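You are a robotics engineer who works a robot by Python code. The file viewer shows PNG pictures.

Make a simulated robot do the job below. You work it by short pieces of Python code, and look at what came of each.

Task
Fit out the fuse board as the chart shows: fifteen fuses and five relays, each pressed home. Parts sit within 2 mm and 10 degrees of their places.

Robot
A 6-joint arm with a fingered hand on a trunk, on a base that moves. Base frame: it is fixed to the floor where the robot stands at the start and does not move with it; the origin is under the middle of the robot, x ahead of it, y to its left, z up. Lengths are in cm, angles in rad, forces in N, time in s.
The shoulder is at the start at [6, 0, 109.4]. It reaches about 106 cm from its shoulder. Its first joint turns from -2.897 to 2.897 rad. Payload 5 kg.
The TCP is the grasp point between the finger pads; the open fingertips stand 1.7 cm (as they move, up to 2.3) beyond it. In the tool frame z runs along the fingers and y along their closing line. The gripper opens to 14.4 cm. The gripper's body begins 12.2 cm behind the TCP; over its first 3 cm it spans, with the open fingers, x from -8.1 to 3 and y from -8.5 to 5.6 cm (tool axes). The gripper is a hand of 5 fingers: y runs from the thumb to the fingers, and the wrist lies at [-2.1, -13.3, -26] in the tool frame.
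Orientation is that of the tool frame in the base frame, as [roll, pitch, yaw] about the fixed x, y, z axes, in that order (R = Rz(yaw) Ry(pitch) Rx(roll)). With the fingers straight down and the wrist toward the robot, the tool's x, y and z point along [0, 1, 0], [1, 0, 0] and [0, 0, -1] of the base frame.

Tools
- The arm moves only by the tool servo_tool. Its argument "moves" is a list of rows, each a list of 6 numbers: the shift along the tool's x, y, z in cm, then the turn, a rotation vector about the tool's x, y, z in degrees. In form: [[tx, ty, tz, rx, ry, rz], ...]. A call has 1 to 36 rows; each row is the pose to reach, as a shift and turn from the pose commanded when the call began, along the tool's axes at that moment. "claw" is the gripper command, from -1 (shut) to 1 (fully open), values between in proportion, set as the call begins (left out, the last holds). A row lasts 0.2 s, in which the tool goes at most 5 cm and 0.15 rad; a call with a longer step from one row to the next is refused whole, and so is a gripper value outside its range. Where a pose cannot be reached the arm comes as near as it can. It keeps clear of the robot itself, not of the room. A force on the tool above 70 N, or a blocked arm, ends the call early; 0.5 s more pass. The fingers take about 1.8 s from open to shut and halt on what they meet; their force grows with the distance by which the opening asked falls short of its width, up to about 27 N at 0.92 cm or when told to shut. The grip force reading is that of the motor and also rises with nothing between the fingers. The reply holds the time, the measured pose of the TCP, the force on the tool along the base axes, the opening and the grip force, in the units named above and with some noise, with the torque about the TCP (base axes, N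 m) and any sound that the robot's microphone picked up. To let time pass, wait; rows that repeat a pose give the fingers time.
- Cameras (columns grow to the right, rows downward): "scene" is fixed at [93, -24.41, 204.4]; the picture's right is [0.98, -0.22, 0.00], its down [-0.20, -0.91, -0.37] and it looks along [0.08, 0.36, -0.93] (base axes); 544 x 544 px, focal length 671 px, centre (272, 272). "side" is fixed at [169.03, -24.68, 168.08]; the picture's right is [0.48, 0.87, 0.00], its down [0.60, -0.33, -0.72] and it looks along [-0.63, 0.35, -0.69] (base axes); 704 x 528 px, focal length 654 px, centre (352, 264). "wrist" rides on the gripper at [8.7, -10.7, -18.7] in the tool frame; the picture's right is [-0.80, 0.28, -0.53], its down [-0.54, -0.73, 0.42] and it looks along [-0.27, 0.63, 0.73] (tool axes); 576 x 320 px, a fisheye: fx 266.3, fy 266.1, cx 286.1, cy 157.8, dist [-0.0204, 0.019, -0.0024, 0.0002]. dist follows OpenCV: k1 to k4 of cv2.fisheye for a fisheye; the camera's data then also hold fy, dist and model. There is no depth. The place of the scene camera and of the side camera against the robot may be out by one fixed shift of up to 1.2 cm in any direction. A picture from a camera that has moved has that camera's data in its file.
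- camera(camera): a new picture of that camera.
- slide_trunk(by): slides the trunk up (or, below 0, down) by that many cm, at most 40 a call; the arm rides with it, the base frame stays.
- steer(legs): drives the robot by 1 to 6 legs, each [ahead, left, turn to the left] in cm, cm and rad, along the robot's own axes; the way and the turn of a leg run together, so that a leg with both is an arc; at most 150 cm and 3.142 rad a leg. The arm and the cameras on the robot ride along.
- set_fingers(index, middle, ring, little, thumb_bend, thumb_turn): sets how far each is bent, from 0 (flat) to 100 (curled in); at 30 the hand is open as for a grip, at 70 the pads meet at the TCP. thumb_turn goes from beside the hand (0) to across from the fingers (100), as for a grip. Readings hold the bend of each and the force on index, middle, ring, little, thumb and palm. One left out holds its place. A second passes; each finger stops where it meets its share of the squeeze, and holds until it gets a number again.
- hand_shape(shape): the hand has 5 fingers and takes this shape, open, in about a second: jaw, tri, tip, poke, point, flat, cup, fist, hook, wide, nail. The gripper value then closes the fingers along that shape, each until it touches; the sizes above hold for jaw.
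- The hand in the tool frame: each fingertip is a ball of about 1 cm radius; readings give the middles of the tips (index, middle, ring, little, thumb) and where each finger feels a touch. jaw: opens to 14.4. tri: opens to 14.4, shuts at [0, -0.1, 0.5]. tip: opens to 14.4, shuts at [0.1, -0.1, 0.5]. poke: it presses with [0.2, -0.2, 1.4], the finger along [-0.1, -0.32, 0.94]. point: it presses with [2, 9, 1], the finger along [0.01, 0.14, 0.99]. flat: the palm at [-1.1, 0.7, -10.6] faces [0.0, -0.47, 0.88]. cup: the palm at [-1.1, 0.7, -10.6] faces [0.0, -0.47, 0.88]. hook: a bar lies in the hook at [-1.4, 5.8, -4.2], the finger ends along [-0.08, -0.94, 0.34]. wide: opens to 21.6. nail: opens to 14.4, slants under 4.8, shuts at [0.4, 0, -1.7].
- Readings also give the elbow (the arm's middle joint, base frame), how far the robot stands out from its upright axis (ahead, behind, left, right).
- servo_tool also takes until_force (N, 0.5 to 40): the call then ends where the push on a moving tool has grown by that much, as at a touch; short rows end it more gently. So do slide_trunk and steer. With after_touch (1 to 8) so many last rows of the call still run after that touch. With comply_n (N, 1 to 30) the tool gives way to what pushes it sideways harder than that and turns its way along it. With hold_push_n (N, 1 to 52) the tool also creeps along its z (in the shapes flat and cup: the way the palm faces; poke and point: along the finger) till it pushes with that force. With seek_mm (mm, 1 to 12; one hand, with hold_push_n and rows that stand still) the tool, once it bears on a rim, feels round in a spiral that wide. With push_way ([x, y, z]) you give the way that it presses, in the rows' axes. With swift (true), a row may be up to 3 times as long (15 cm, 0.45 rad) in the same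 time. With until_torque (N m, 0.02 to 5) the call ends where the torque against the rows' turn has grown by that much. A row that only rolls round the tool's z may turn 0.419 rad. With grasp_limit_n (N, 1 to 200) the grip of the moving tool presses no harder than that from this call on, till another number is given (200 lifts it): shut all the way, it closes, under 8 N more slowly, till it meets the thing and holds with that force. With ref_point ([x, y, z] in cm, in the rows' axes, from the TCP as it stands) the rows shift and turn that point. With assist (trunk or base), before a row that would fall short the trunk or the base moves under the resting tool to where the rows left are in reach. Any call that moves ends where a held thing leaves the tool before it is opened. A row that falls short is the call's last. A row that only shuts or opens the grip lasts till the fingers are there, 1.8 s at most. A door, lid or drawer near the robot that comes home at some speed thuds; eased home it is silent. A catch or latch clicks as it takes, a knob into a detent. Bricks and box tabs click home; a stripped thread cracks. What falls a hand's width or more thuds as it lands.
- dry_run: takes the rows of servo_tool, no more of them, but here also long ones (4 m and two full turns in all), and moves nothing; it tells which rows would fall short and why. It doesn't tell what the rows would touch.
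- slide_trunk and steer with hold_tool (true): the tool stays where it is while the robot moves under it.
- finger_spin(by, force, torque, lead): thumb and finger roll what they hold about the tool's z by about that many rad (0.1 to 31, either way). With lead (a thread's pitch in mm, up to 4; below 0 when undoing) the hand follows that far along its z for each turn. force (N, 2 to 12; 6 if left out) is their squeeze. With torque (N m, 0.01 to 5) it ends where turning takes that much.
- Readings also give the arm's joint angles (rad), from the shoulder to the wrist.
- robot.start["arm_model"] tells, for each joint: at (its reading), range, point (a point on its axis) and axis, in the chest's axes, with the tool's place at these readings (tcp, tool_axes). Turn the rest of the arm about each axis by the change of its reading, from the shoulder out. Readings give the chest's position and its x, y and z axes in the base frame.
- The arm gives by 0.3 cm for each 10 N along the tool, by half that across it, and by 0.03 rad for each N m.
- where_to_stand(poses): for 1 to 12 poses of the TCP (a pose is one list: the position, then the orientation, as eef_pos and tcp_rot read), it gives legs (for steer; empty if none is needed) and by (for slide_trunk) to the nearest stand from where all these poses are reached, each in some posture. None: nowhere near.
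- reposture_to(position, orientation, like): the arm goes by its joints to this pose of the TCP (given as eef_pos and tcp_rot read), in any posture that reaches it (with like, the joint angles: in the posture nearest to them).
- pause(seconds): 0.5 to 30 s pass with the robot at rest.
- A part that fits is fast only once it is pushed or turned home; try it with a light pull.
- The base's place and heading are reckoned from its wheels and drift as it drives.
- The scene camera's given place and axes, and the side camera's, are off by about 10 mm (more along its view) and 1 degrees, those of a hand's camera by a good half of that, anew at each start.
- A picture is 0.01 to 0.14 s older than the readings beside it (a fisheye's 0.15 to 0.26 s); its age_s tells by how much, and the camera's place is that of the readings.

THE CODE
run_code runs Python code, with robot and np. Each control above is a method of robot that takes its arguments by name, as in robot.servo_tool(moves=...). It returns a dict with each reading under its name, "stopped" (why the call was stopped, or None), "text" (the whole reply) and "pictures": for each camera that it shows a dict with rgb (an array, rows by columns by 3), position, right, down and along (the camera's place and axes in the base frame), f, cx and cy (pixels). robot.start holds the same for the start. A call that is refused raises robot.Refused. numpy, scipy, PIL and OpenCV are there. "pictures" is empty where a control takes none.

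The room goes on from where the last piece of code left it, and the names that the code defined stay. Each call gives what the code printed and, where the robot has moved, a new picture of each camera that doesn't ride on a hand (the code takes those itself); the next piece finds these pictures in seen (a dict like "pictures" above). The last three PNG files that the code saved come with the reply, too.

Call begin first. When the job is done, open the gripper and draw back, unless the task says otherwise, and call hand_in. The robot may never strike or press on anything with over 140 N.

Request:
begin()

```text
The code runs in /workdir/runs/start0.
clock: 0.0
eef_pos: [45.4, -24.64, 118.67]
tcp_rot: [3.141, 0.0, 1.57]
ft_force: [-0.6, -0.1, -0.8]
wrist_torque: [0.0, 0.0, -0.02]
finger_gap: 14.38
finger_force: 0.2
shape: jaw
bend: [30.0, 30.0, 30.0, 30.0, 30.0, 97.0]
finger forces: [0.1, 0.1, 0.1, 0.0, 0.0, 0.1]
fingertips: [[0.87, 8.07, 0.46], [-1.59, 8.21, 0.58], [-3.88, 8.29, 0.04], [-6.11, 8.03, -2.55], [-0.05, -8.36, 0.29]]
joint angles: [0.798, -0.216, 0.0, 1.881, 0.176, 1.239, -1.304]
elbow: [3.4, 2.83, 144.71]
trunk travel left (down, up): [-50.3, 8.7]
robot x, y, heading: [-0.07, -0.36, -0.005]
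stands out: [56.3, 31.9, 31.9, 33.6]
chest position: [0.03, 0.01, 109.3]
chest axes: [[1.0, 0.0, -0.0003], [0.0, 1.0, 0.0001], [0.0003, -0.0001, 1.0]]
at 0 s; pictures: scene, side
```

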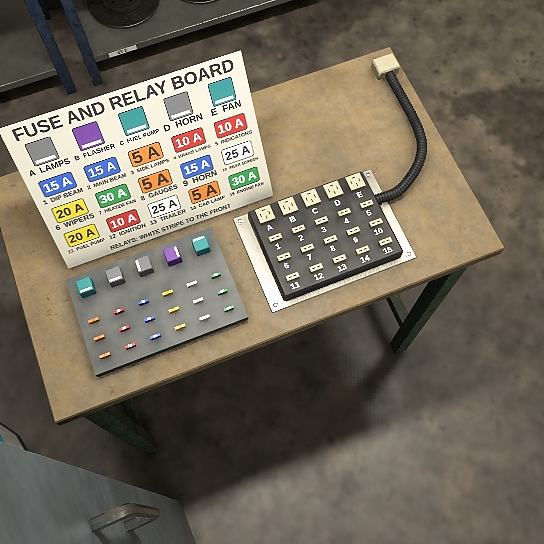

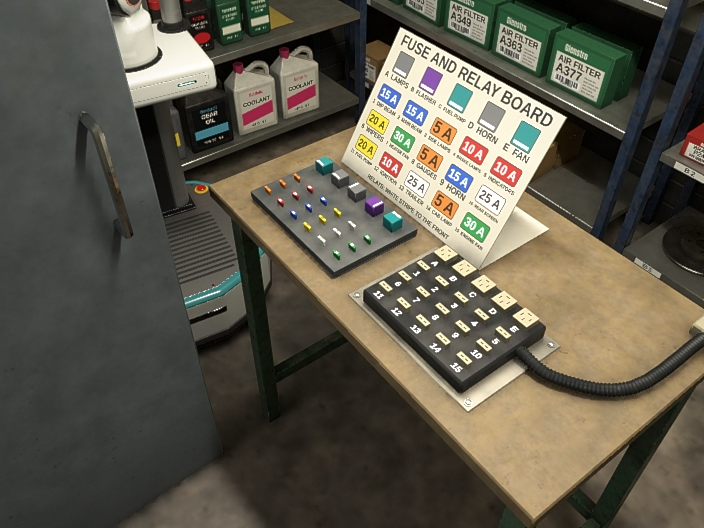

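```python
import numpy as np, cv2, json
from PIL import Image
s=robot.start
for k,v in s.items():
    if k!='pictures': print(k, v)
for k,p in s['pictures'].items():
    print(k,{a:b for a,b in p.items() if a!='rgb'})
def up(rgb,box,sc,name):
    x0,y0,x1,y1=box
    im=cv2.resize(rgb[y0:y1,x0:x1],None,fx=sc,fy=sc,interpolation=cv2.INTER_CUBIC)
    Image.fromarray(im).save(name)
up(s['pictures']['scene']['rgb'],(0,40,280,390),4,'a.png')
up(s['pictures']['side']['rgb'],(230,20,580,420),3,'b.png')
w=robot.camera(camera='wrist')
print({a:b for a,b in w['pictures']['wrist'].items() if a!='rgb'})
up(w['pictures']['wrist']['rgb'],(0,0,576,320),2,'c.png')
```

```text
stopped None
text clock: 0.0
eef_pos: [45.4, -24.64, 118.67]
tcp_rot: [3.141, 0.0, 1.57]
ft_force: [-0.6, -0.1, -0.8]
wrist_torque: [0.0, 0.0, -0.02]
finger_gap: 14.38
finger_force: 0.2
shape: jaw
bend: [30.0, 30.0, 30.0, 30.0, 30.0, 97.0]
finger forces: [0.1, 0.1, 0.1, 0.0, 0.0, 0.1]
fingertips: [[0.87, 8.07, 0.46], [-1.59, 8.21, 0.58], [-3.88, 8.29, 0.04], [-6.11, 8.03, -2.55], [-0.05, -8.36, 0.29]]
joint angles: [0.798, -0.216, 0.0, 1.881, 0.176, 1.239, -1.304]
elbow: [3.4, 2.83, 144.71]
trunk travel left (down, up): [-50.3, 8.7]
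robot x, y, heading: [-0.07, -0.36, -0.005]
stands out: [56.3, 31.9, 31.9, 33.6]
chest position: [0.03, 0.01, 109.3]
chest axes: [[1.0, 0.0, -0.0003], [0.0, 1.0, 0.0001], [0.0003, -0.0001, 1.0]]
clock 0.0
eef_pos [45.4, -24.64, 118.67]
tcp_rot [3.141, 0.0, 1.57]
ft_force [-0.6, -0.1, -0.8]
wrist_torque [0.0, 0.0, -0.02]
finger_gap 14.38
finger_force 0.2
shape jaw
bend [30.0, 30.0, 30.0, 30.0, 30.0, 97.0]
finger forces [0.1, 0.1, 0.1, 0.0, 0.0, 0.1]
fingertips [[0.87, 8.07, 0.46], [-1.59, 8.21, 0.58], [-3.88, 8.29, 0.04], [-6.11, 8.03, -2.55], [-0.05, -8.36, 0.29]]
joint angles [0.798, -0.216, 0.0, 1.881, 0.176, 1.239, -1.304]
elbow [3.4, 2.83, 144.71]
trunk travel left (down, up) [-50.3, 8.7]
robot x, y, heading [-0.07, -0.36, -0.005]
stands out [56.3, 31.9, 31.9, 33.6]
chest position [0.03, 0.01, 109.3]
chest axes [[1.0, 0.0, -0.0003], [0.0, 1.0, 0.0001], [0.0003, -0.0001, 1.0]]
arm_model {'at': [0.79831, -0.21572, 0.0, 1.88181, 0.17593, 1.23936, -1.30411], 'range': [[-2.86234, 2.86234], [-1.46608, 2.05949], [0.0, 0.0], [0.03491, 2.56563], [-2.86234, 2.86234], [-2.86234, 2.86234], [-3.00197, 3.00197]], 'point': [[5.97, 0.01, -17.14], [5.97, 0.01, 0.03], [4.38, 1.64, 10.39], [3.34, 2.7, 35.42], [12.72, -6.92, 38.07], [32.11, -26.81, 35.42], [36.32, -26.81, 29.83]], 'axis': [[0.0003, -0.0001, -1.0], [0.7162, 0.6979, 0.0001], [0.0, 0.0, 0.0], [0.7162, 0.6979, 0.0001], [0.6948, -0.7129, -0.0949], [0.9681, 0.2281, 0.1035], [0.602, -0.0001, -0.7985]], 'slides': [False, False, False, False, False, False, False], 'tcp': [45.45, -24.69, 9.4], 'tool_axes': [[0.0001, 1.0, -0.0001], [1.0, -0.0001, 0.0003], [0.0003, -0.0001, -1.0]]}
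scene {'position': array([ 93.  , -24.41, 204.4 ]), 'right': array([ 0.9759, -0.2183,  0.    ]), 'down': array([-0.2031, -0.908 , -0.3665]), 'along': array([ 0.08  ,  0.3577, -0.9304]), 'f': 670.6, 'cx': 272.0, 'cy': 272.0, 'age_s': 0.056}
wrist {'position': array([ 34.83, -15.95, 137.26]), 'right': array([ 0.2854, -0.796 ,  0.5339]), 'down': array([-0.7255, -0.5433, -0.4224]), 'along': array([ 0.6262, -0.2668, -0.7326]), 'f': 266.3, 'cx': 286.1, 'cy': 157.8, 'fy': 266.1, 'dist': array([-0.0204,  0.019 , -0.0024,  0.0002]), 'model': 'fisheye', 'age_s': 0.207}
side {'position': array([169.03, -24.68, 168.08]), 'right': array([0.4845, 0.8748, 0.    ]), 'down': array([ 0.6043, -0.3347, -0.7231]), 'along': array([-0.6325,  0.3504, -0.6908]), 'f': 654.4, 'cx': 352.0, 'cy': 264.0, 'age_s': 0.087}
{'position': array([ 34.83, -15.95, 137.26]), 'right': array([ 0.2854, -0.796 ,  0.5339]), 'down': array([-0.7255, -0.5433, -0.4224]), 'along': array([ 0.6262, -0.2668, -0.7326]), 'f': 266.3, 'cx': 286.1, 'cy': 157.8, 'fy': 266.1, 'dist': array([-0.0204,  0.019 , -0.0024,  0.0002]), 'model': 'fisheye', 'age_s': 0.207}
at 0 s; pictures: a.png, b.png, c.png
```

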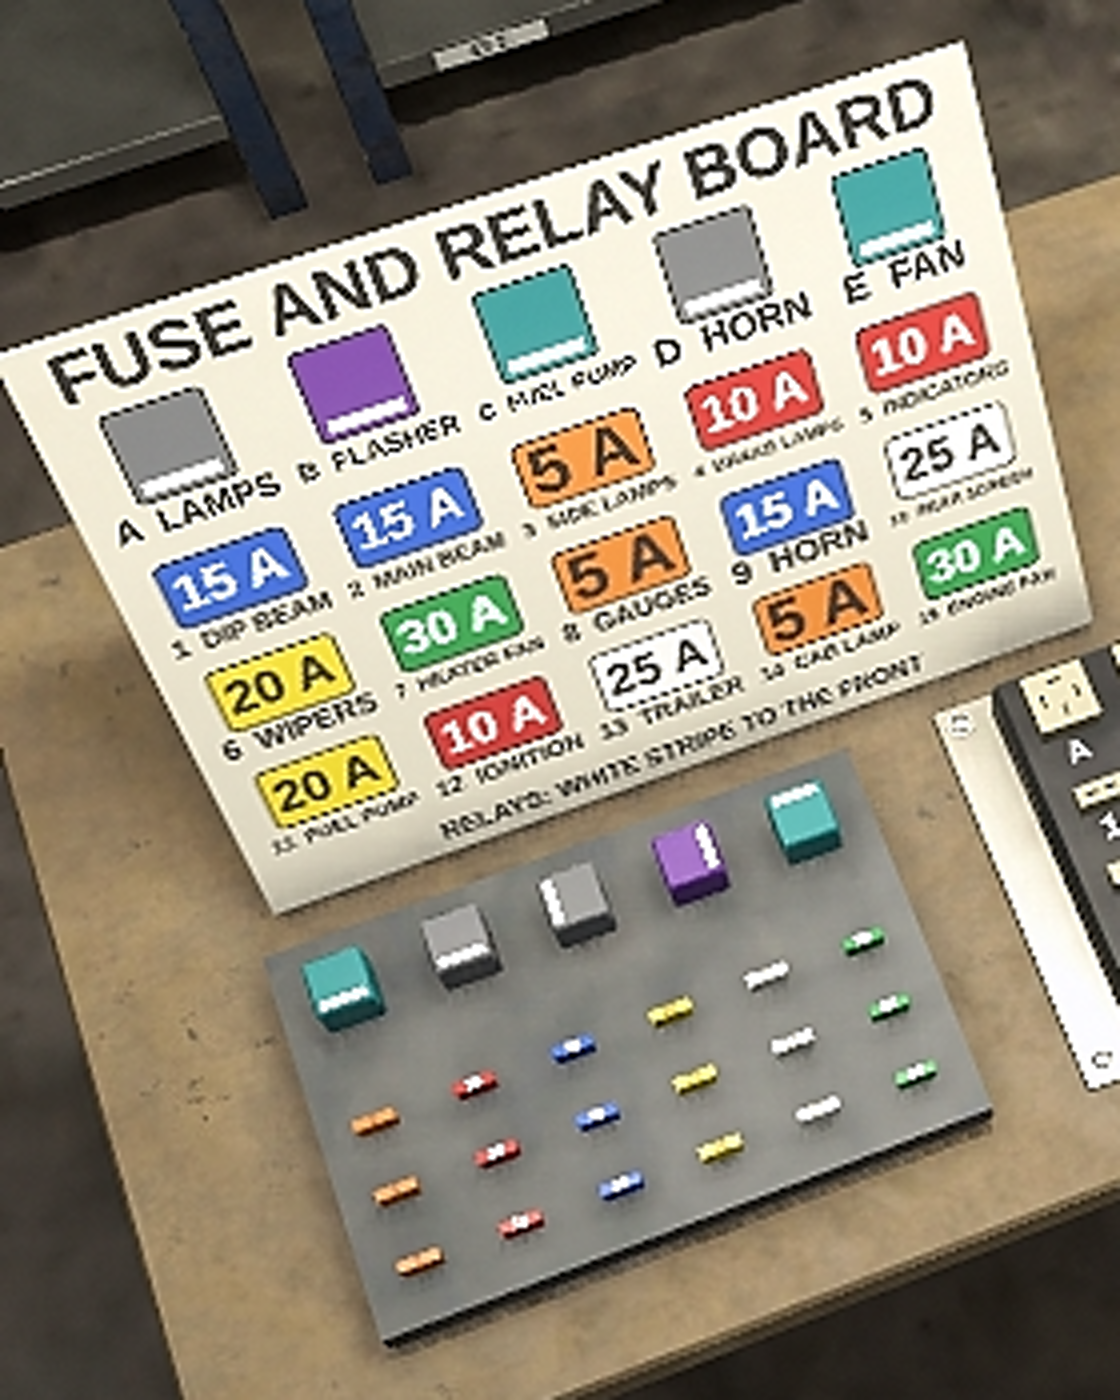

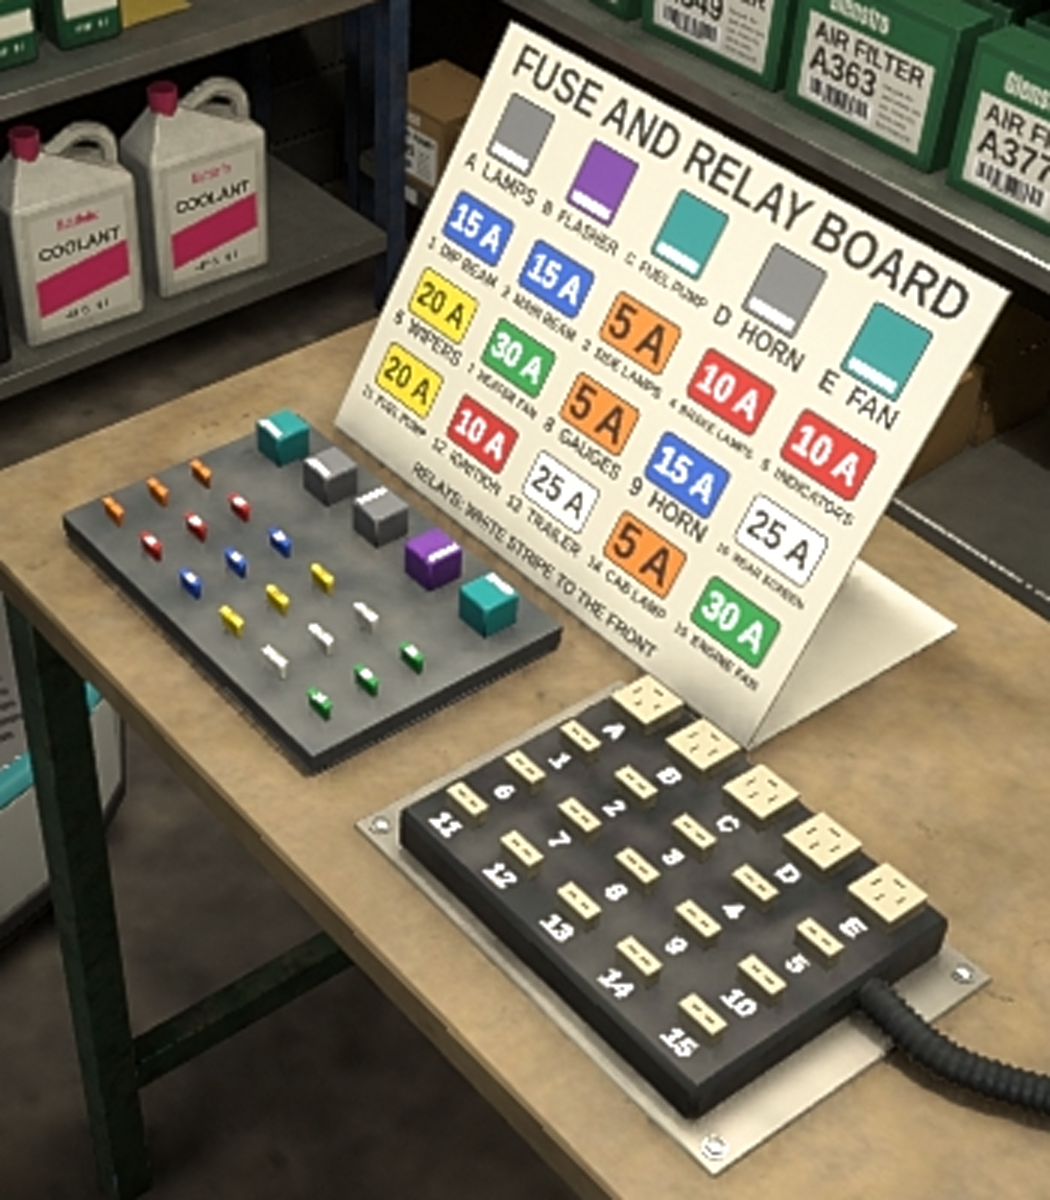

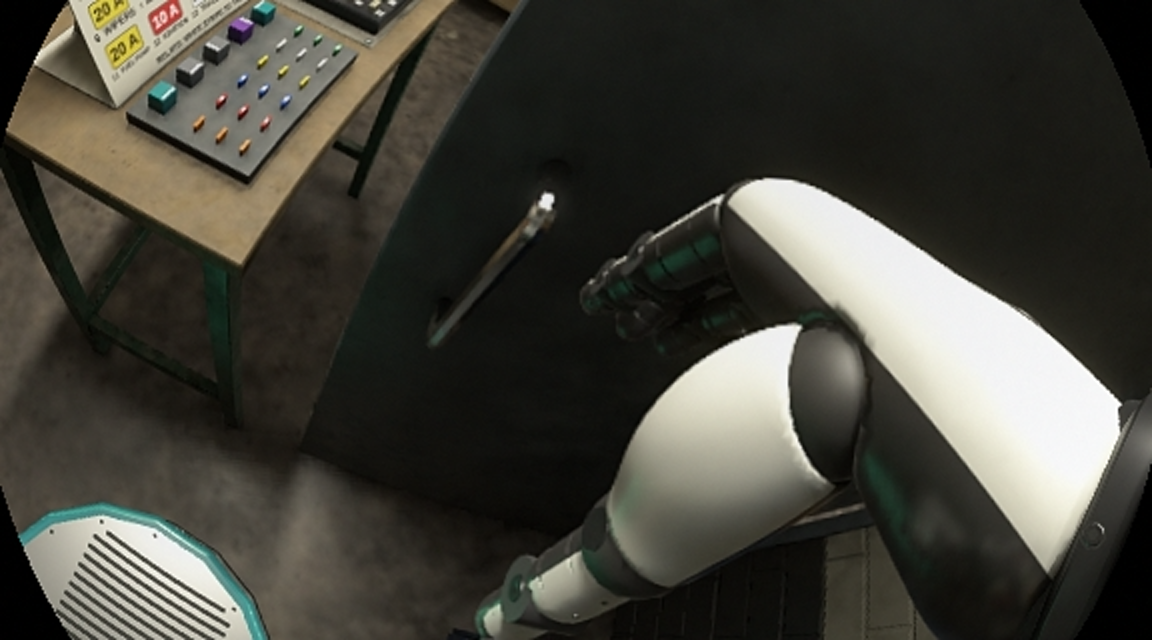

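```python
def ray(p,u,v):
    if p.get('model')=='fisheye':
        K=np.array([[p['f'],0,p['cx']],[0,p['fy'],p['cy']],[0,0,1.]])
        x=(u-p['cx'])/p['f']; y=(v-p['cy'])/p['fy']
        rd=np.hypot(x,y); th=rd; k=p['dist']
        for i in range(20):
            f=th*(1+k[0]*th**2+k[1]*th**4+k[2]*th**6+k[3]*th**8)-rd
            df=1+3*k[0]*th**2+5*k[1]*th**4+7*k[2]*th**6+9*k[3]*th**8
            th-=f/df
        d=np.array([np.sin(th)*x/max(rd,1e-9),np.sin(th)*y/max(rd,1e-9),np.cos(th)])
    else:
        d=np.array([(u-p['cx'])/p['f'],(v-p['cy'])/p['f'],1.])
    d=d[0]*np.array(p['right'])+d[1]*np.array(p['down'])+d[2]*np.array(p['along'])
    return np.array(p['position'],float),d/np.linalg.norm(d)
def proj(p,X):
    X=np.atleast_2d(X)-np.array(p['position'])
    c=np.stack([X@np.array(p['right']),X@np.array(p['down']),X@np.array(p['along'])],1)
    if p.get('model')=='fisheye':
        r=np.hypot(c[:,0],c[:,1]); th=np.arctan2(r,c[:,2]); k=p['dist']
        td=th*(1+k[0]*th**2+k[1]*th**4+k[2]*th**6+k[3]*th**8)
        return np.stack([p['cx']+p['f']*td*c[:,0]/np.maximum(r,1e-9),p['cy']+p['fy']*td*c[:,1]/np.maximum(r,1e-9)],1)
    return np.stack([p['cx']+p['f']*c[:,0]/c[:,2],p['cy']+p['f']*c[:,1]/c[:,2]],1)
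def tri(rays):
    A=np.zeros((3,3));b=np.zeros(3)
    for o,d in rays:
        M=np.eye(3)-np.outer(d,d);A+=M;b+=M@o
    X=np.linalg.solve(A,b)
    return X,[round(float(np.linalg.norm(np.cross(X-o,d))),2) for o,d in rays]
def onz(p,u,v,z):
    o,d=ray(p,u,v); return o+d*(z-o[2])/d[2]
np.set_printoptions(precision=2,suppress=True,linewidth=160)
P=s['pictures'];sc=P['scene'];sd=P['side'];wr=P['wrist']
pts={'tFL':((55,420),(210,186),(121,132)),'tFR':((503,251),(528,521),None),
'trayFL':((96.5,375),(252,193),(124,88)),'trayFR':((248,317),(334,273),(178,27)),'trayBR':((212,227),(417,229),None),
'plateFL':((273,311),(349,294),None),'plateFR':((415,257),(468,411),None),'plateBR':((372,169),(560,344),None),
'chartTR':((241,50),(567,117),None),'chartBR':((273,195),(480,268),None),'chartBL':((69,268),(342,162),(58,53)),
'handle_top':(None,(84,114),(273,100)),'handle_bot':(None,(128,235),(216,172)),'cab_floor':(None,(222,456),(151,223))}
for k,(a,b,c) in pts.items():
    R=[]
    if a: R.append(ray(sc,*a))
    if b: R.append(ray(sd,*b))
    if c: R.append(ray(wr,*c))
    print(k,*tri(R))
print('floor cab', onz(sd,222,456,0), onz(wr,151,223,0), onz(sd,105,527,0), onz(wr,275,262,0))
up(sc['rgb'],(0,0,544,544),2,'a.png')
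up(sd['rgb'],(0,0,704,528),2,'b.png')
```

```text
tFL [59.47  2.27 85.69] [0.58, 0.52, 0.54]
tFR [146.9   14.46  86.44] [1.01, 1.01]
trayFL [67.94  8.37 87.36] [0.55, 0.46, 0.38]
trayFR [96.23 12.56 87.49] [0.68, 0.51, 0.39]
trayBR [93.74 31.25 88.54] [0.35, 0.35]
plateFL [101.48  12.56  87.58] [0.4, 0.4]
plateFR [130.02  16.98  87.09] [0.74, 0.74]
plateBR [127.1   37.01  87.39] [0.7, 0.7]
chartTR [104.49  51.27 112.23] [0.37, 0.37]
chartBR [106.75  36.23  87.07] [0.31, 0.31]
chartBL [65.32 30.4  86.13] [0.38, 0.22, 0.24]
handle_top [ 64.59 -18.66 111.65] [1.4, 1.4]
handle_bot [ 64.62 -18.53  84.97] [2.17, 2.17]
cab_floor [ 66.15 -10.71  -0.34] [0.65, 0.65]
floor cab [ 66.38 -10.08   0.  ] [ 66.02 -11.37   0.  ] [ 70.98 -44.26   0.  ] [ 80.96 -83.29   0.  ]
at 0 s; pictures: a.png, b.png
```

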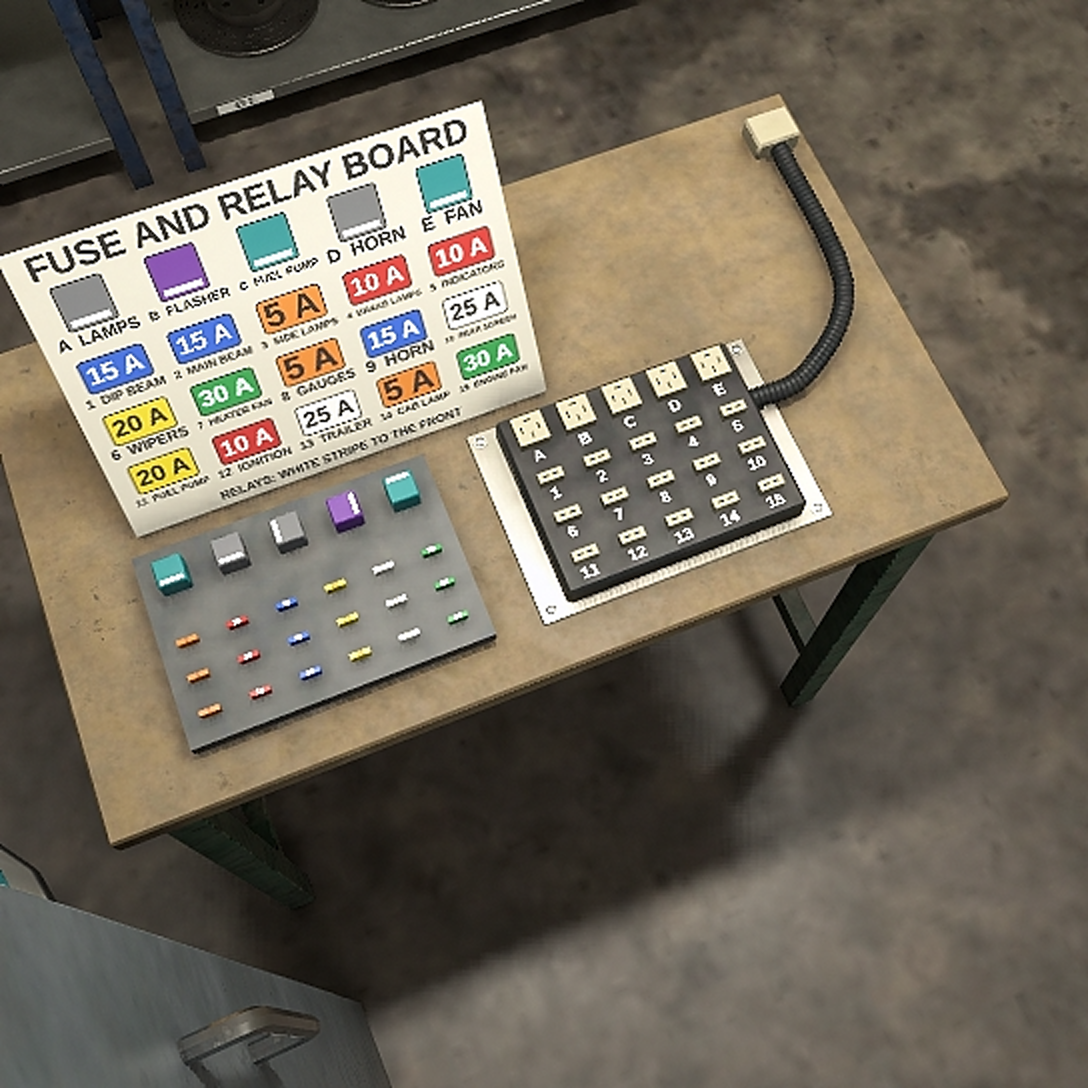

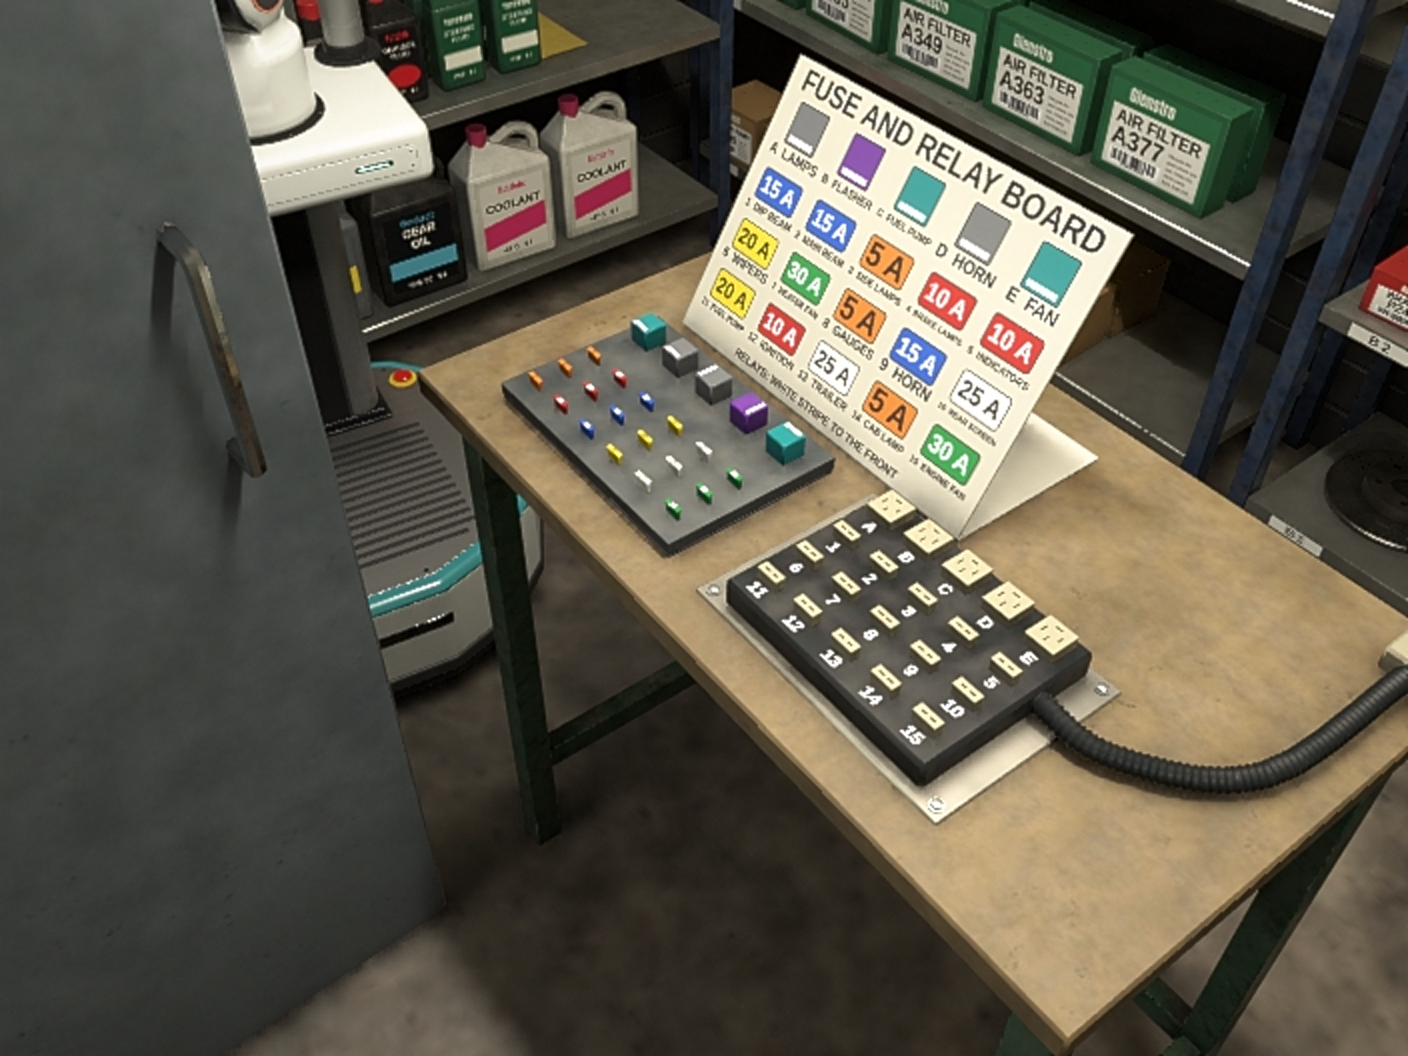

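```python
from scipy.spatial.transform import Rotation as Ro
last=s
def Rof(r): return Ro.from_euler('xyz',r['tcp_rot']).as_matrix()
def pose(r=None):
    r=r or last
    return np.array(r['eef_pos'],float),Rof(r)
def rows_to(p0,R0,p1,R1,step=4.0,ang=0.12):
    d=R0.T@(np.array(p1)-p0); rv=Ro.from_matrix(R0.T@R1).as_rotvec()
    n=max(1,int(np.ceil(max(np.linalg.norm(d)/step,np.linalg.norm(rv)/ang))))
    return [list(map(float,np.r_[d*i/n,np.degrees(rv*i/n)])) for i in range(1,n+1)]
def brief(r):
    return f"t={r['clock']} p={r['eef_pos']} rot={r['tcp_rot']} F={r['ft_force']} gap={r['finger_gap']} gf={r['finger_force']} stop={r['stopped']}"
def goto(p1,R1=None,step=4.0,ang=0.12,verbose=True,**kw):
    global last
    p0,R0=pose()
    if R1 is None: R1=R0
    rows=rows_to(p0,R0,p1,R1,step,ang)
    last=robot.servo_tool(moves=rows,**kw)
    if verbose: print(brief(last))
    return last
def dry(p1,R1=None):
    p0,R0=pose()
    if R1 is None: R1=R0
    r=robot.dry_run(moves=rows_to(p0,R0,p1,R1))
    print(r['text'])
    return r
def wpic():
    global last
    r=robot.camera(camera='wrist')
    return r['pictures']['wrist']
def save(p,name,sc=2): 
    Image.fromarray(cv2.resize(p['rgb'],None,fx=sc,fy=sc,interpolation=cv2.INTER_CUBIC)).save(name)
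def Rz(a): return Ro.from_euler('z',a).as_matrix()
def Rx(a): return Ro.from_euler('x',a).as_matrix()
def Ry(a): return Ro.from_euler('y',a).as_matrix()
R0=np.array([[0,1,0],[1,0,0],[0,0,-1.]])
dry([35,-22,125],R0)
dry([30,-30,130],Rz(-0.6)@Ry(-0.5)@R0)
print(w.keys(), w['text'])
```

```text
would fall short: row 4 (row 4: the arm would meet the robot's body; short by 0.4 cm and 0.0 rad; the last pose is in reach with the trunk moved by -5.0 cm; with assist the robot looks for a place from which the rows are in reach)
fingertips at the last pose, as now bent (base frame): [[43.2, -21.2, 124.6], [43.3, -23.7, 124.5], [43.4, -26.0, 125.1], [43.1, -28.2, 127.7], [26.8, -22.1, 124.8]]
would fall short: row 3, 4, 5, 6, 7 (row 3: the arm would meet the robot's body; short by 2.0 cm and 0.07 rad; another posture of the arm reaches the last pose; with assist the robot looks for a place from which the rows are in reach)
fingertips at the last pose, as now bent (base frame): [[36.7, -33.5, 133.5], [35.4, -35.6, 133.5], [33.9, -37.4, 134.1], [31.4, -38.4, 136.2], [24.2, -26.0, 125.8]]
dict_keys(['stopped', 'text', 'taken', 'pictures']) taken
at 0 s; pictures: scene, side
```

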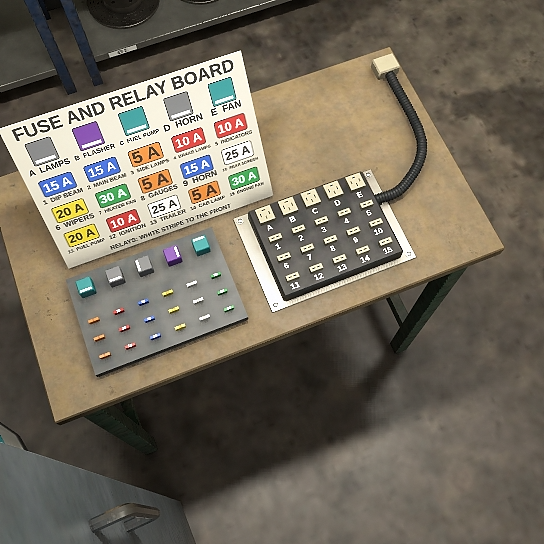

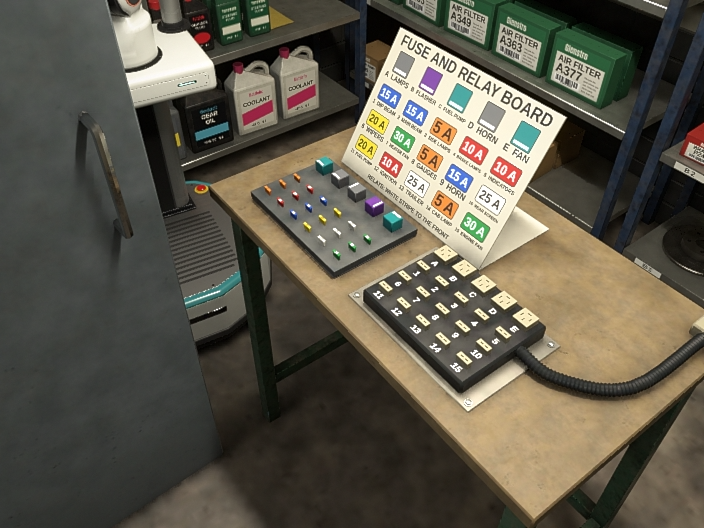

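```python
AM=s['arm_model']
def fk(q,r=None):
    r=r or last
    T=np.eye(4); pts=[]
    for i in range(7):
        pt=np.array(AM['point'][i]); ax=np.array(AM['axis'][i])
        pts.append(T[:3,:3]@pt+T[:3,3])
        if np.linalg.norm(ax)<0.5: continue
        Ri=Ro.from_rotvec(ax/np.linalg.norm(ax)*(q[i]-AM['at'][i])).as_matrix()
        Ti=np.eye(4);Ti[:3,:3]=Ri;Ti[:3,3]=pt-Ri@pt
        T=T@Ti
    C=np.array(r['chest axes']).T; c=np.array(r['chest position'])
    p=C@(T[:3,:3]@np.array(AM['tcp'])+T[:3,3])+c
    R=C@T[:3,:3]@np.array(AM['tool_axes']).T
    return p,R,[C@x+c for x in pts]
print(fk(last['joint angles']))
pics=[]
q=np.array(last['joint angles']); q[0]+=0.6
p,R,_=fk(q); print(p); 
r=dry(p,R)
if 'would fall short' not in r['text']:
    goto(p,R); pics.append(wpic()); save(pics[-1],'a.png')
```

```text
(array([ 45.51, -24.69, 118.74]), array([[-0.,  1.,  0.],
       [ 1.,  0., -0.],
       [-0.,  0., -1.]]), [array([ 5.99,  0.02, 92.16]), array([  6.  ,   0.02, 109.33]), array([  4.41,   1.65, 119.69]), array([  3.37,   2.71, 144.72]), array([ 12.75,  -6.9 , 147.38]), array([ 32.15, -26.79, 144.75]), array([ 36.37, -26.79, 139.16])])
[ 24.65 -42.68 118.74]
every row is in reach
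fingertips at the last pose, as now bent (base frame): [[31.9, -46.6, 118.3], [30.6, -48.7, 118.2], [29.4, -50.7, 118.8], [27.9, -52.3, 121.4], [17.9, -38.1, 118.5]]
t=2.0 p=[24.82, -42.86, 118.55] rot=[-3.141, -0.001, 0.971] F=[0.4, -0.5, -0.4] gap=14.37 gf=0.0 stop=None
at 2 s; pictures: scene, side, a.png
```

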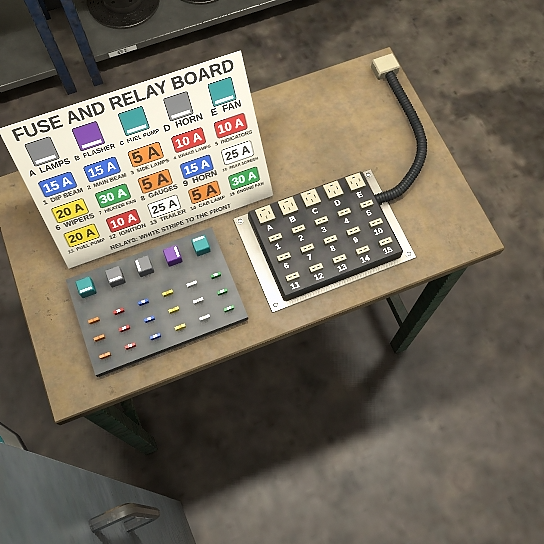

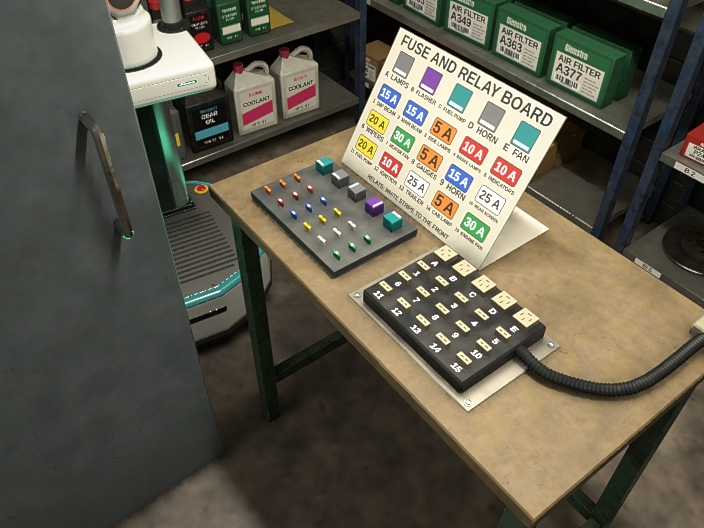

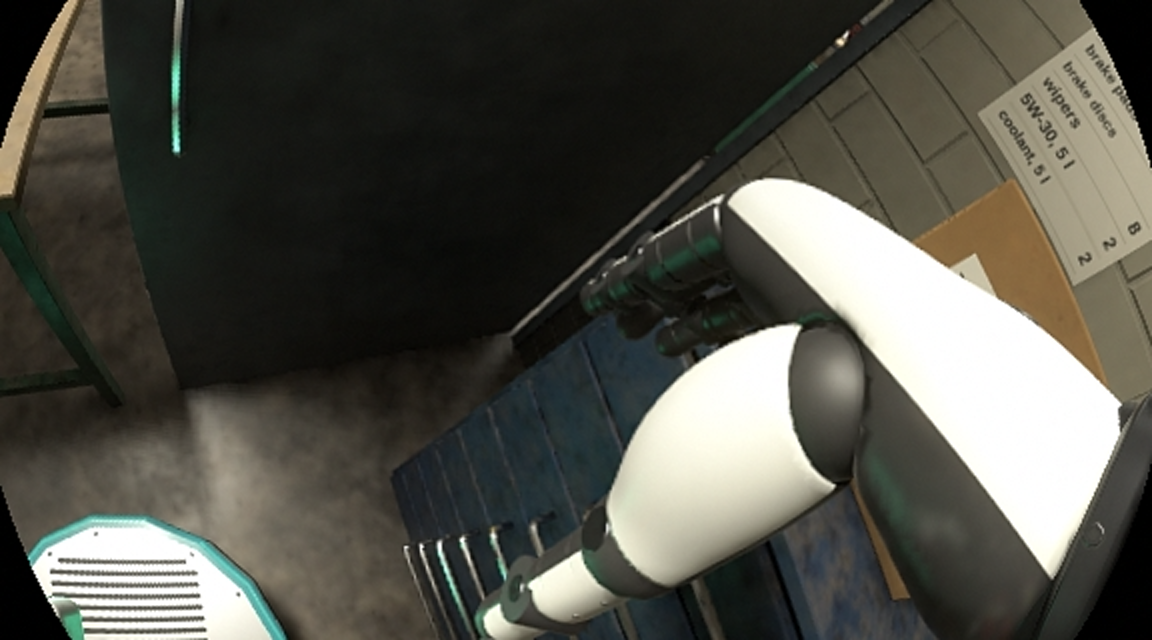

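```python
p1=pics[0]
for k,(u,v) in {'chest corner':(196,236),'hinge':(256,169),'door edge':(92,195),'leg':(59,202),'chest front2':(222,319)}.items(): print(k,onz(p1,u,v,0))
for k,(u,v) in {'shelf foot1':(72,92),'shelf foot2':(97,84),'legFL':(152,452),'legFR':(397,353),'shelf edge':(316,2)}.items(): print(k,onz(sc,u,v,0))
for k,(u,v) in {'tBR':(388,48),'tB-left':(0,174),'tLeft':(0,227)}.items(): print(k,onz(sc,u,v,86))
for k,(u,v) in {'shelf foot':(360,123),'legFL':(272,419),'shelf left':(185,172)}.items(): print(k,onz(sd,u,v,0))
for k,(u,v) in {'legFL':(116,213),'legBL':(50,176)}.items(): print(k,onz(wr,u,v,0))
print(last['text'])
```

```text
chest corner [ 41.51 -66.44   0.  ]
hinge [  80.65 -110.78    0.  ]
door edge [ 64.02 -11.91   0.  ]
leg [59.93  6.32  0.  ]
chest front2 [ -4.3  -71.85   0.  ]
shelf foot1 [ 54.54 139.33   0.  ]
shelf foot2 [ 63.92 140.86   0.  ]
legFL [63.37  6.    0.  ]
legFR [142.78  19.07  -0.  ]
shelf edge [151.96 160.7    0.  ]
tBR [139.4   66.92  86.  ]
tB-left [54.36 53.76 86.  ]
tLeft [53.5  41.88 86.  ]
shelf foot [-68.73 111.42   0.  ]
legFL [62.07  7.33  0.  ]
shelf left [-70.93  25.02   0.  ]
legFL [60.13  6.69  0.  ]
legBL [54.2  48.02  0.  ]
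clock: 2.0
eef_pos: [24.82, -42.86, 118.55]
tcp_rot: [-3.141, -0.001, 0.971]
ft_force: [0.4, -0.5, -0.4]
wrist_torque: [0.01, -0.01, -0.01]
finger_gap: 14.37
finger_force: 0.0
shape: jaw
bend: [30.0, 30.0, 30.0, 30.0, 30.0, 97.0]
finger forces: [0.1, 0.0, 0.1, 0.0, 0.0, 0.1]
fingertips: [[0.87, 8.07, 0.46], [-1.59, 8.21, 0.58], [-3.88, 8.29, 0.04], [-6.04, 8.01, -2.67], [-0.05, -8.36, 0.29]]
joint angles: [1.396, -0.211, 0.0, 1.88, 0.176, 1.237, -1.302]
elbow: [5.49, 3.63, 144.55]
joints allow a turn about the tool's z of: [2.793, -1.396]
trunk travel left (down, up): [-50.3, 8.7]
robot x, y, heading: [-0.07, -0.36, -0.005]
stands out: [33.5, 31.9, 31.9, 53.8]
chest position: [-0.01, -0.02, 109.3]
chest axes: [[1.0, 0.0, 0.0001], [0.0, 1.0, 0.0004], [-0.0001, -0.0004, 1.0]]
at 2 s; pictures: none, as the robot has not moved
```

```python
last=robot.hand_shape(shape='fist')
q=np.array(last['joint angles']); 
p,R=pose()
sh=np.array([6,0,0.]); d=(p-sh); d[2]=0; d/=np.linalg.norm(d)
pt=p-5*d+np.array([0,0,19])
r=dry(pt,R)
if 'would fall short' not in r['text']:
    goto(pt,R); print(last['joint angles'],last['elbow'],last['stands out'])
def gojoint(q1,check=True):
    global last
    q0=np.array(last['joint angles']); q1=np.array(q1,float)
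    n=max(1,int(np.ceil(np.abs(q1-q0).max()/0.07)))
    p0,Ra=pose(); pf,Rf,_=fk(q0)
    rows=[]
    for i in range(1,n+1):
        p,R,_=fk(q0+(q1-q0)*i/n)
        rows.append(list(map(float,np.r_[Rf.T@(p-pf),np.degrees(Ro.from_matrix(Rf.T@R).as_rotvec())])))
    r=robot.dry_run(moves=rows)
    if 'would fall short' in r['text']:
        print(r['text']); return False
    last=robot.servo_tool(moves=rows); print(brief(last),last['joint angles'],last['stands out']); return True
q=np.array(last['joint angles'])
for a in [0.8,0.2]:
    q[0]=a; print(fk(q)[0])
```

```text
every row is in reach
fingertips at the last pose, as now bent (base frame): [[22.5, -37.1, 145.8], [21.1, -38.8, 145.7], [19.3, -40.3, 146.0], [18.4, -41.6, 146.5], [26.8, -37.5, 140.6]]
t=5.3 p=[22.74, -38.3, 137.83] rot=[-3.141, 0.002, 0.972] F=[-0.1, 0.3, 0.2] gap=0.0 gf=0.2 stop=None
[1.433, -0.216, 0.0, 1.401, -0.105, 1.808, -1.325] [5.6, 3.83, 144.63] [31.9, 31.9, 31.9, 47.4]
[ 41.99 -21.   137.74]
[ 47.54   3.03 137.75]
at 5 s; pictures: scene, side
```

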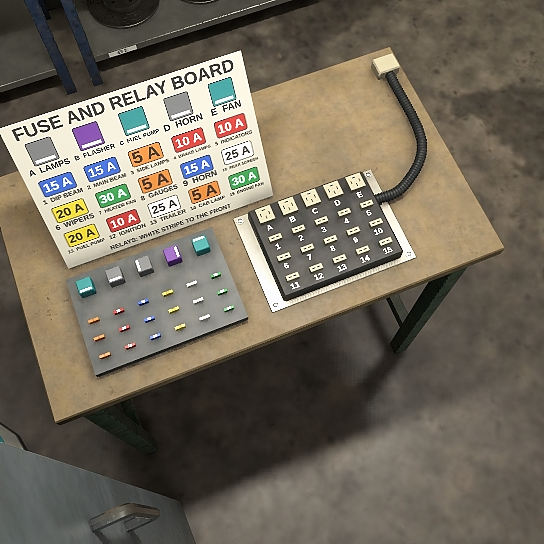

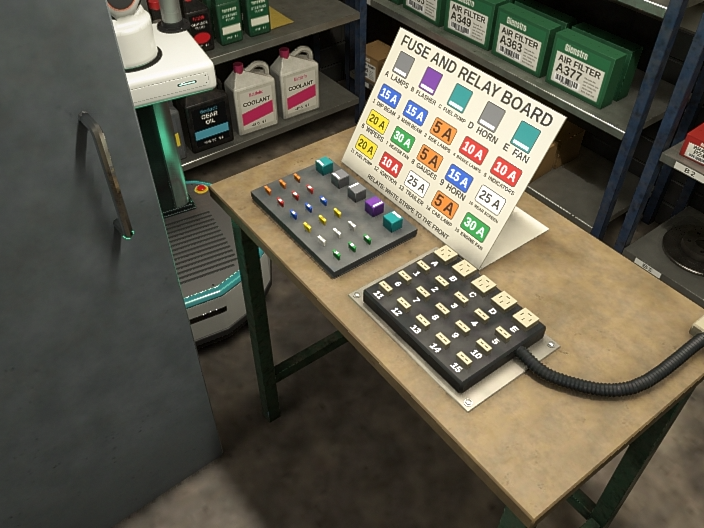

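```python
q=np.array(last['joint angles'])
pics=[]
for a,n in zip([0.3,-0.3,-1.0],'abc'):
    q[0]=a
    if gojoint(q):
        pics.append(wpic()); save(pics[-1],n+'.png')
```

```text
t=9.5 p=[47.8, -1.04, 137.84] rot=[-3.138, 0.003, 2.106] F=[-0.5, -0.2, -0.3] gap=0.0 gf=0.1 stop=None [0.298, -0.216, 0.0, 1.401, -0.106, 1.808, -1.325] [55.2, 31.9, 31.9, 31.9]
t=11.9 p=[40.97, 22.76, 137.84] rot=[-3.139, 0.005, 2.7] F=[0.1, 0.4, 0.6] gap=0.0 gf=0.0 stop=None [-0.304, -0.216, 0.0, 1.398, -0.11, 1.808, -1.319] [50.4, 31.9, 31.9, 31.9]
t=15.2 p=[18.28, 39.82, 137.8] rot=[-3.14, -0.002, -2.873] F=[-0.3, 0.2, 0.9] gap=0.0 gf=0.1 stop=None [-0.993, -0.218, 0.0, 1.403, -0.099, 1.815, -1.339] [31.9, 31.9, 46.4, 31.9]
at 15 s; pictures: scene, side, a.png, b.png, c.png
```

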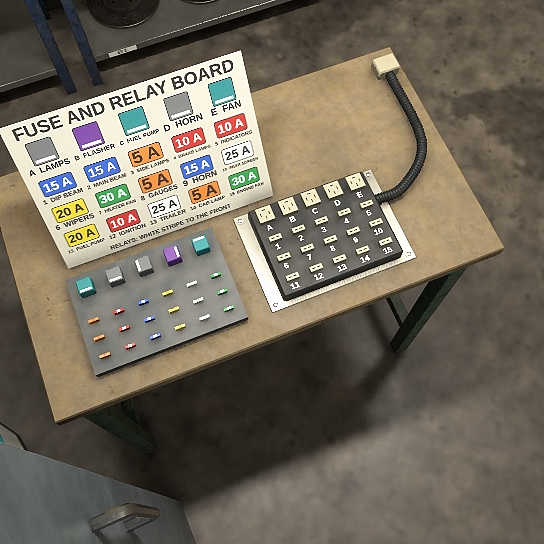

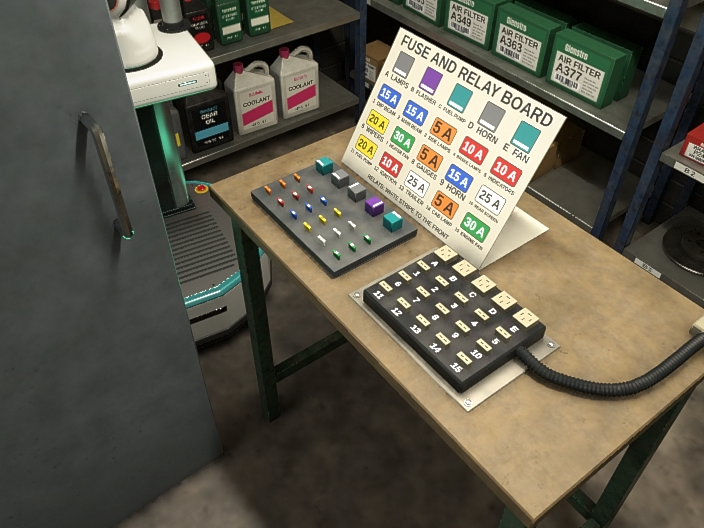

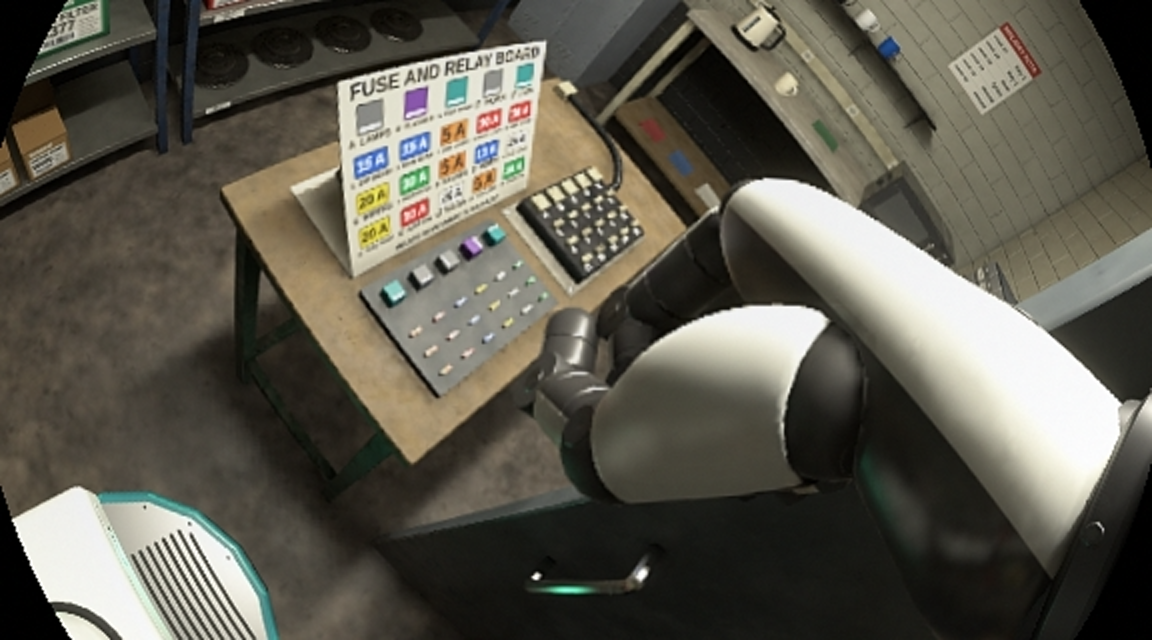

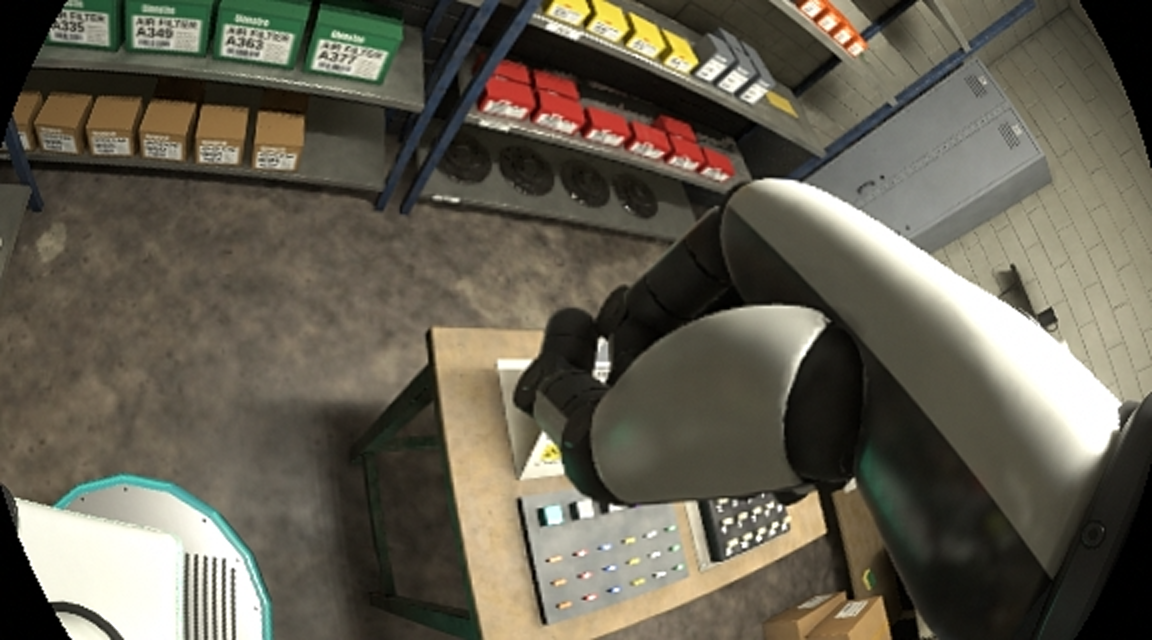

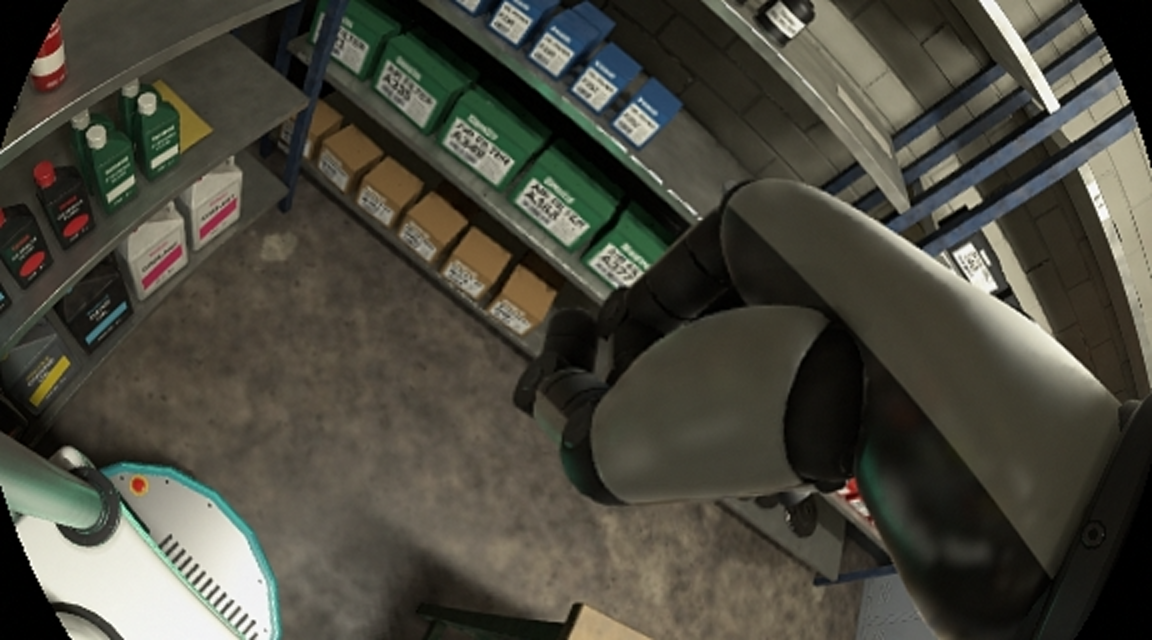

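```python
TH=np.radians(8.0); RU=Rz(TH)
def toUV(X): return np.asarray(X)@RU
def toB(U): return np.asarray(U)@RU.T
def ortho(p,u0,u1,v0,v1,z,ppc,grid=None):
    W=int((u1-u0)*ppc);H=int((v1-v0)*ppc)
    uu,vv=np.meshgrid(u0+(np.arange(W)+.5)/ppc,v1-(np.arange(H)+.5)/ppc)
    X=toB(np.stack([uu.ravel(),vv.ravel(),np.full(uu.size,z)],1))
    q=proj(p,X).astype(np.float32)
    front=((X-p['position'])@p['along'])>0
    q[~front]=-100
    im=cv2.remap(p['rgb'],q[:,0].reshape(H,W),q[:,1].reshape(H,W),cv2.INTER_CUBIC)
    if grid:
        for u in np.arange(np.ceil(u0/grid)*grid,u1,grid):
            x=int((u-u0)*ppc); cv2.line(im,(x,0),(x,H),(0,255,255),1); cv2.putText(im,f'{u:g}',(x+2,12),0,0.4,(255,255,0))
        for v in np.arange(np.ceil(v0/grid)*grid,v1,grid):
            y=int((v1-v)*ppc); cv2.line(im,(0,y),(W,y),(0,255,255),1); cv2.putText(im,f'{v:g}',(2,y-2),0,0.4,(255,255,0))
    return im
def gam(im,g=0.65): return (255*(im/255.)**g).astype(np.uint8)
ims=[gam(ortho(p,-80,320,-140,180,0,2,50)) for p in [pics[0],pics[1],pics[2],sc]]
Image.fromarray(np.vstack([np.hstack(ims[:2]),np.hstack(ims[2:])])).save('a.png')
```

```text
at 15 s; pictures: a.png
```

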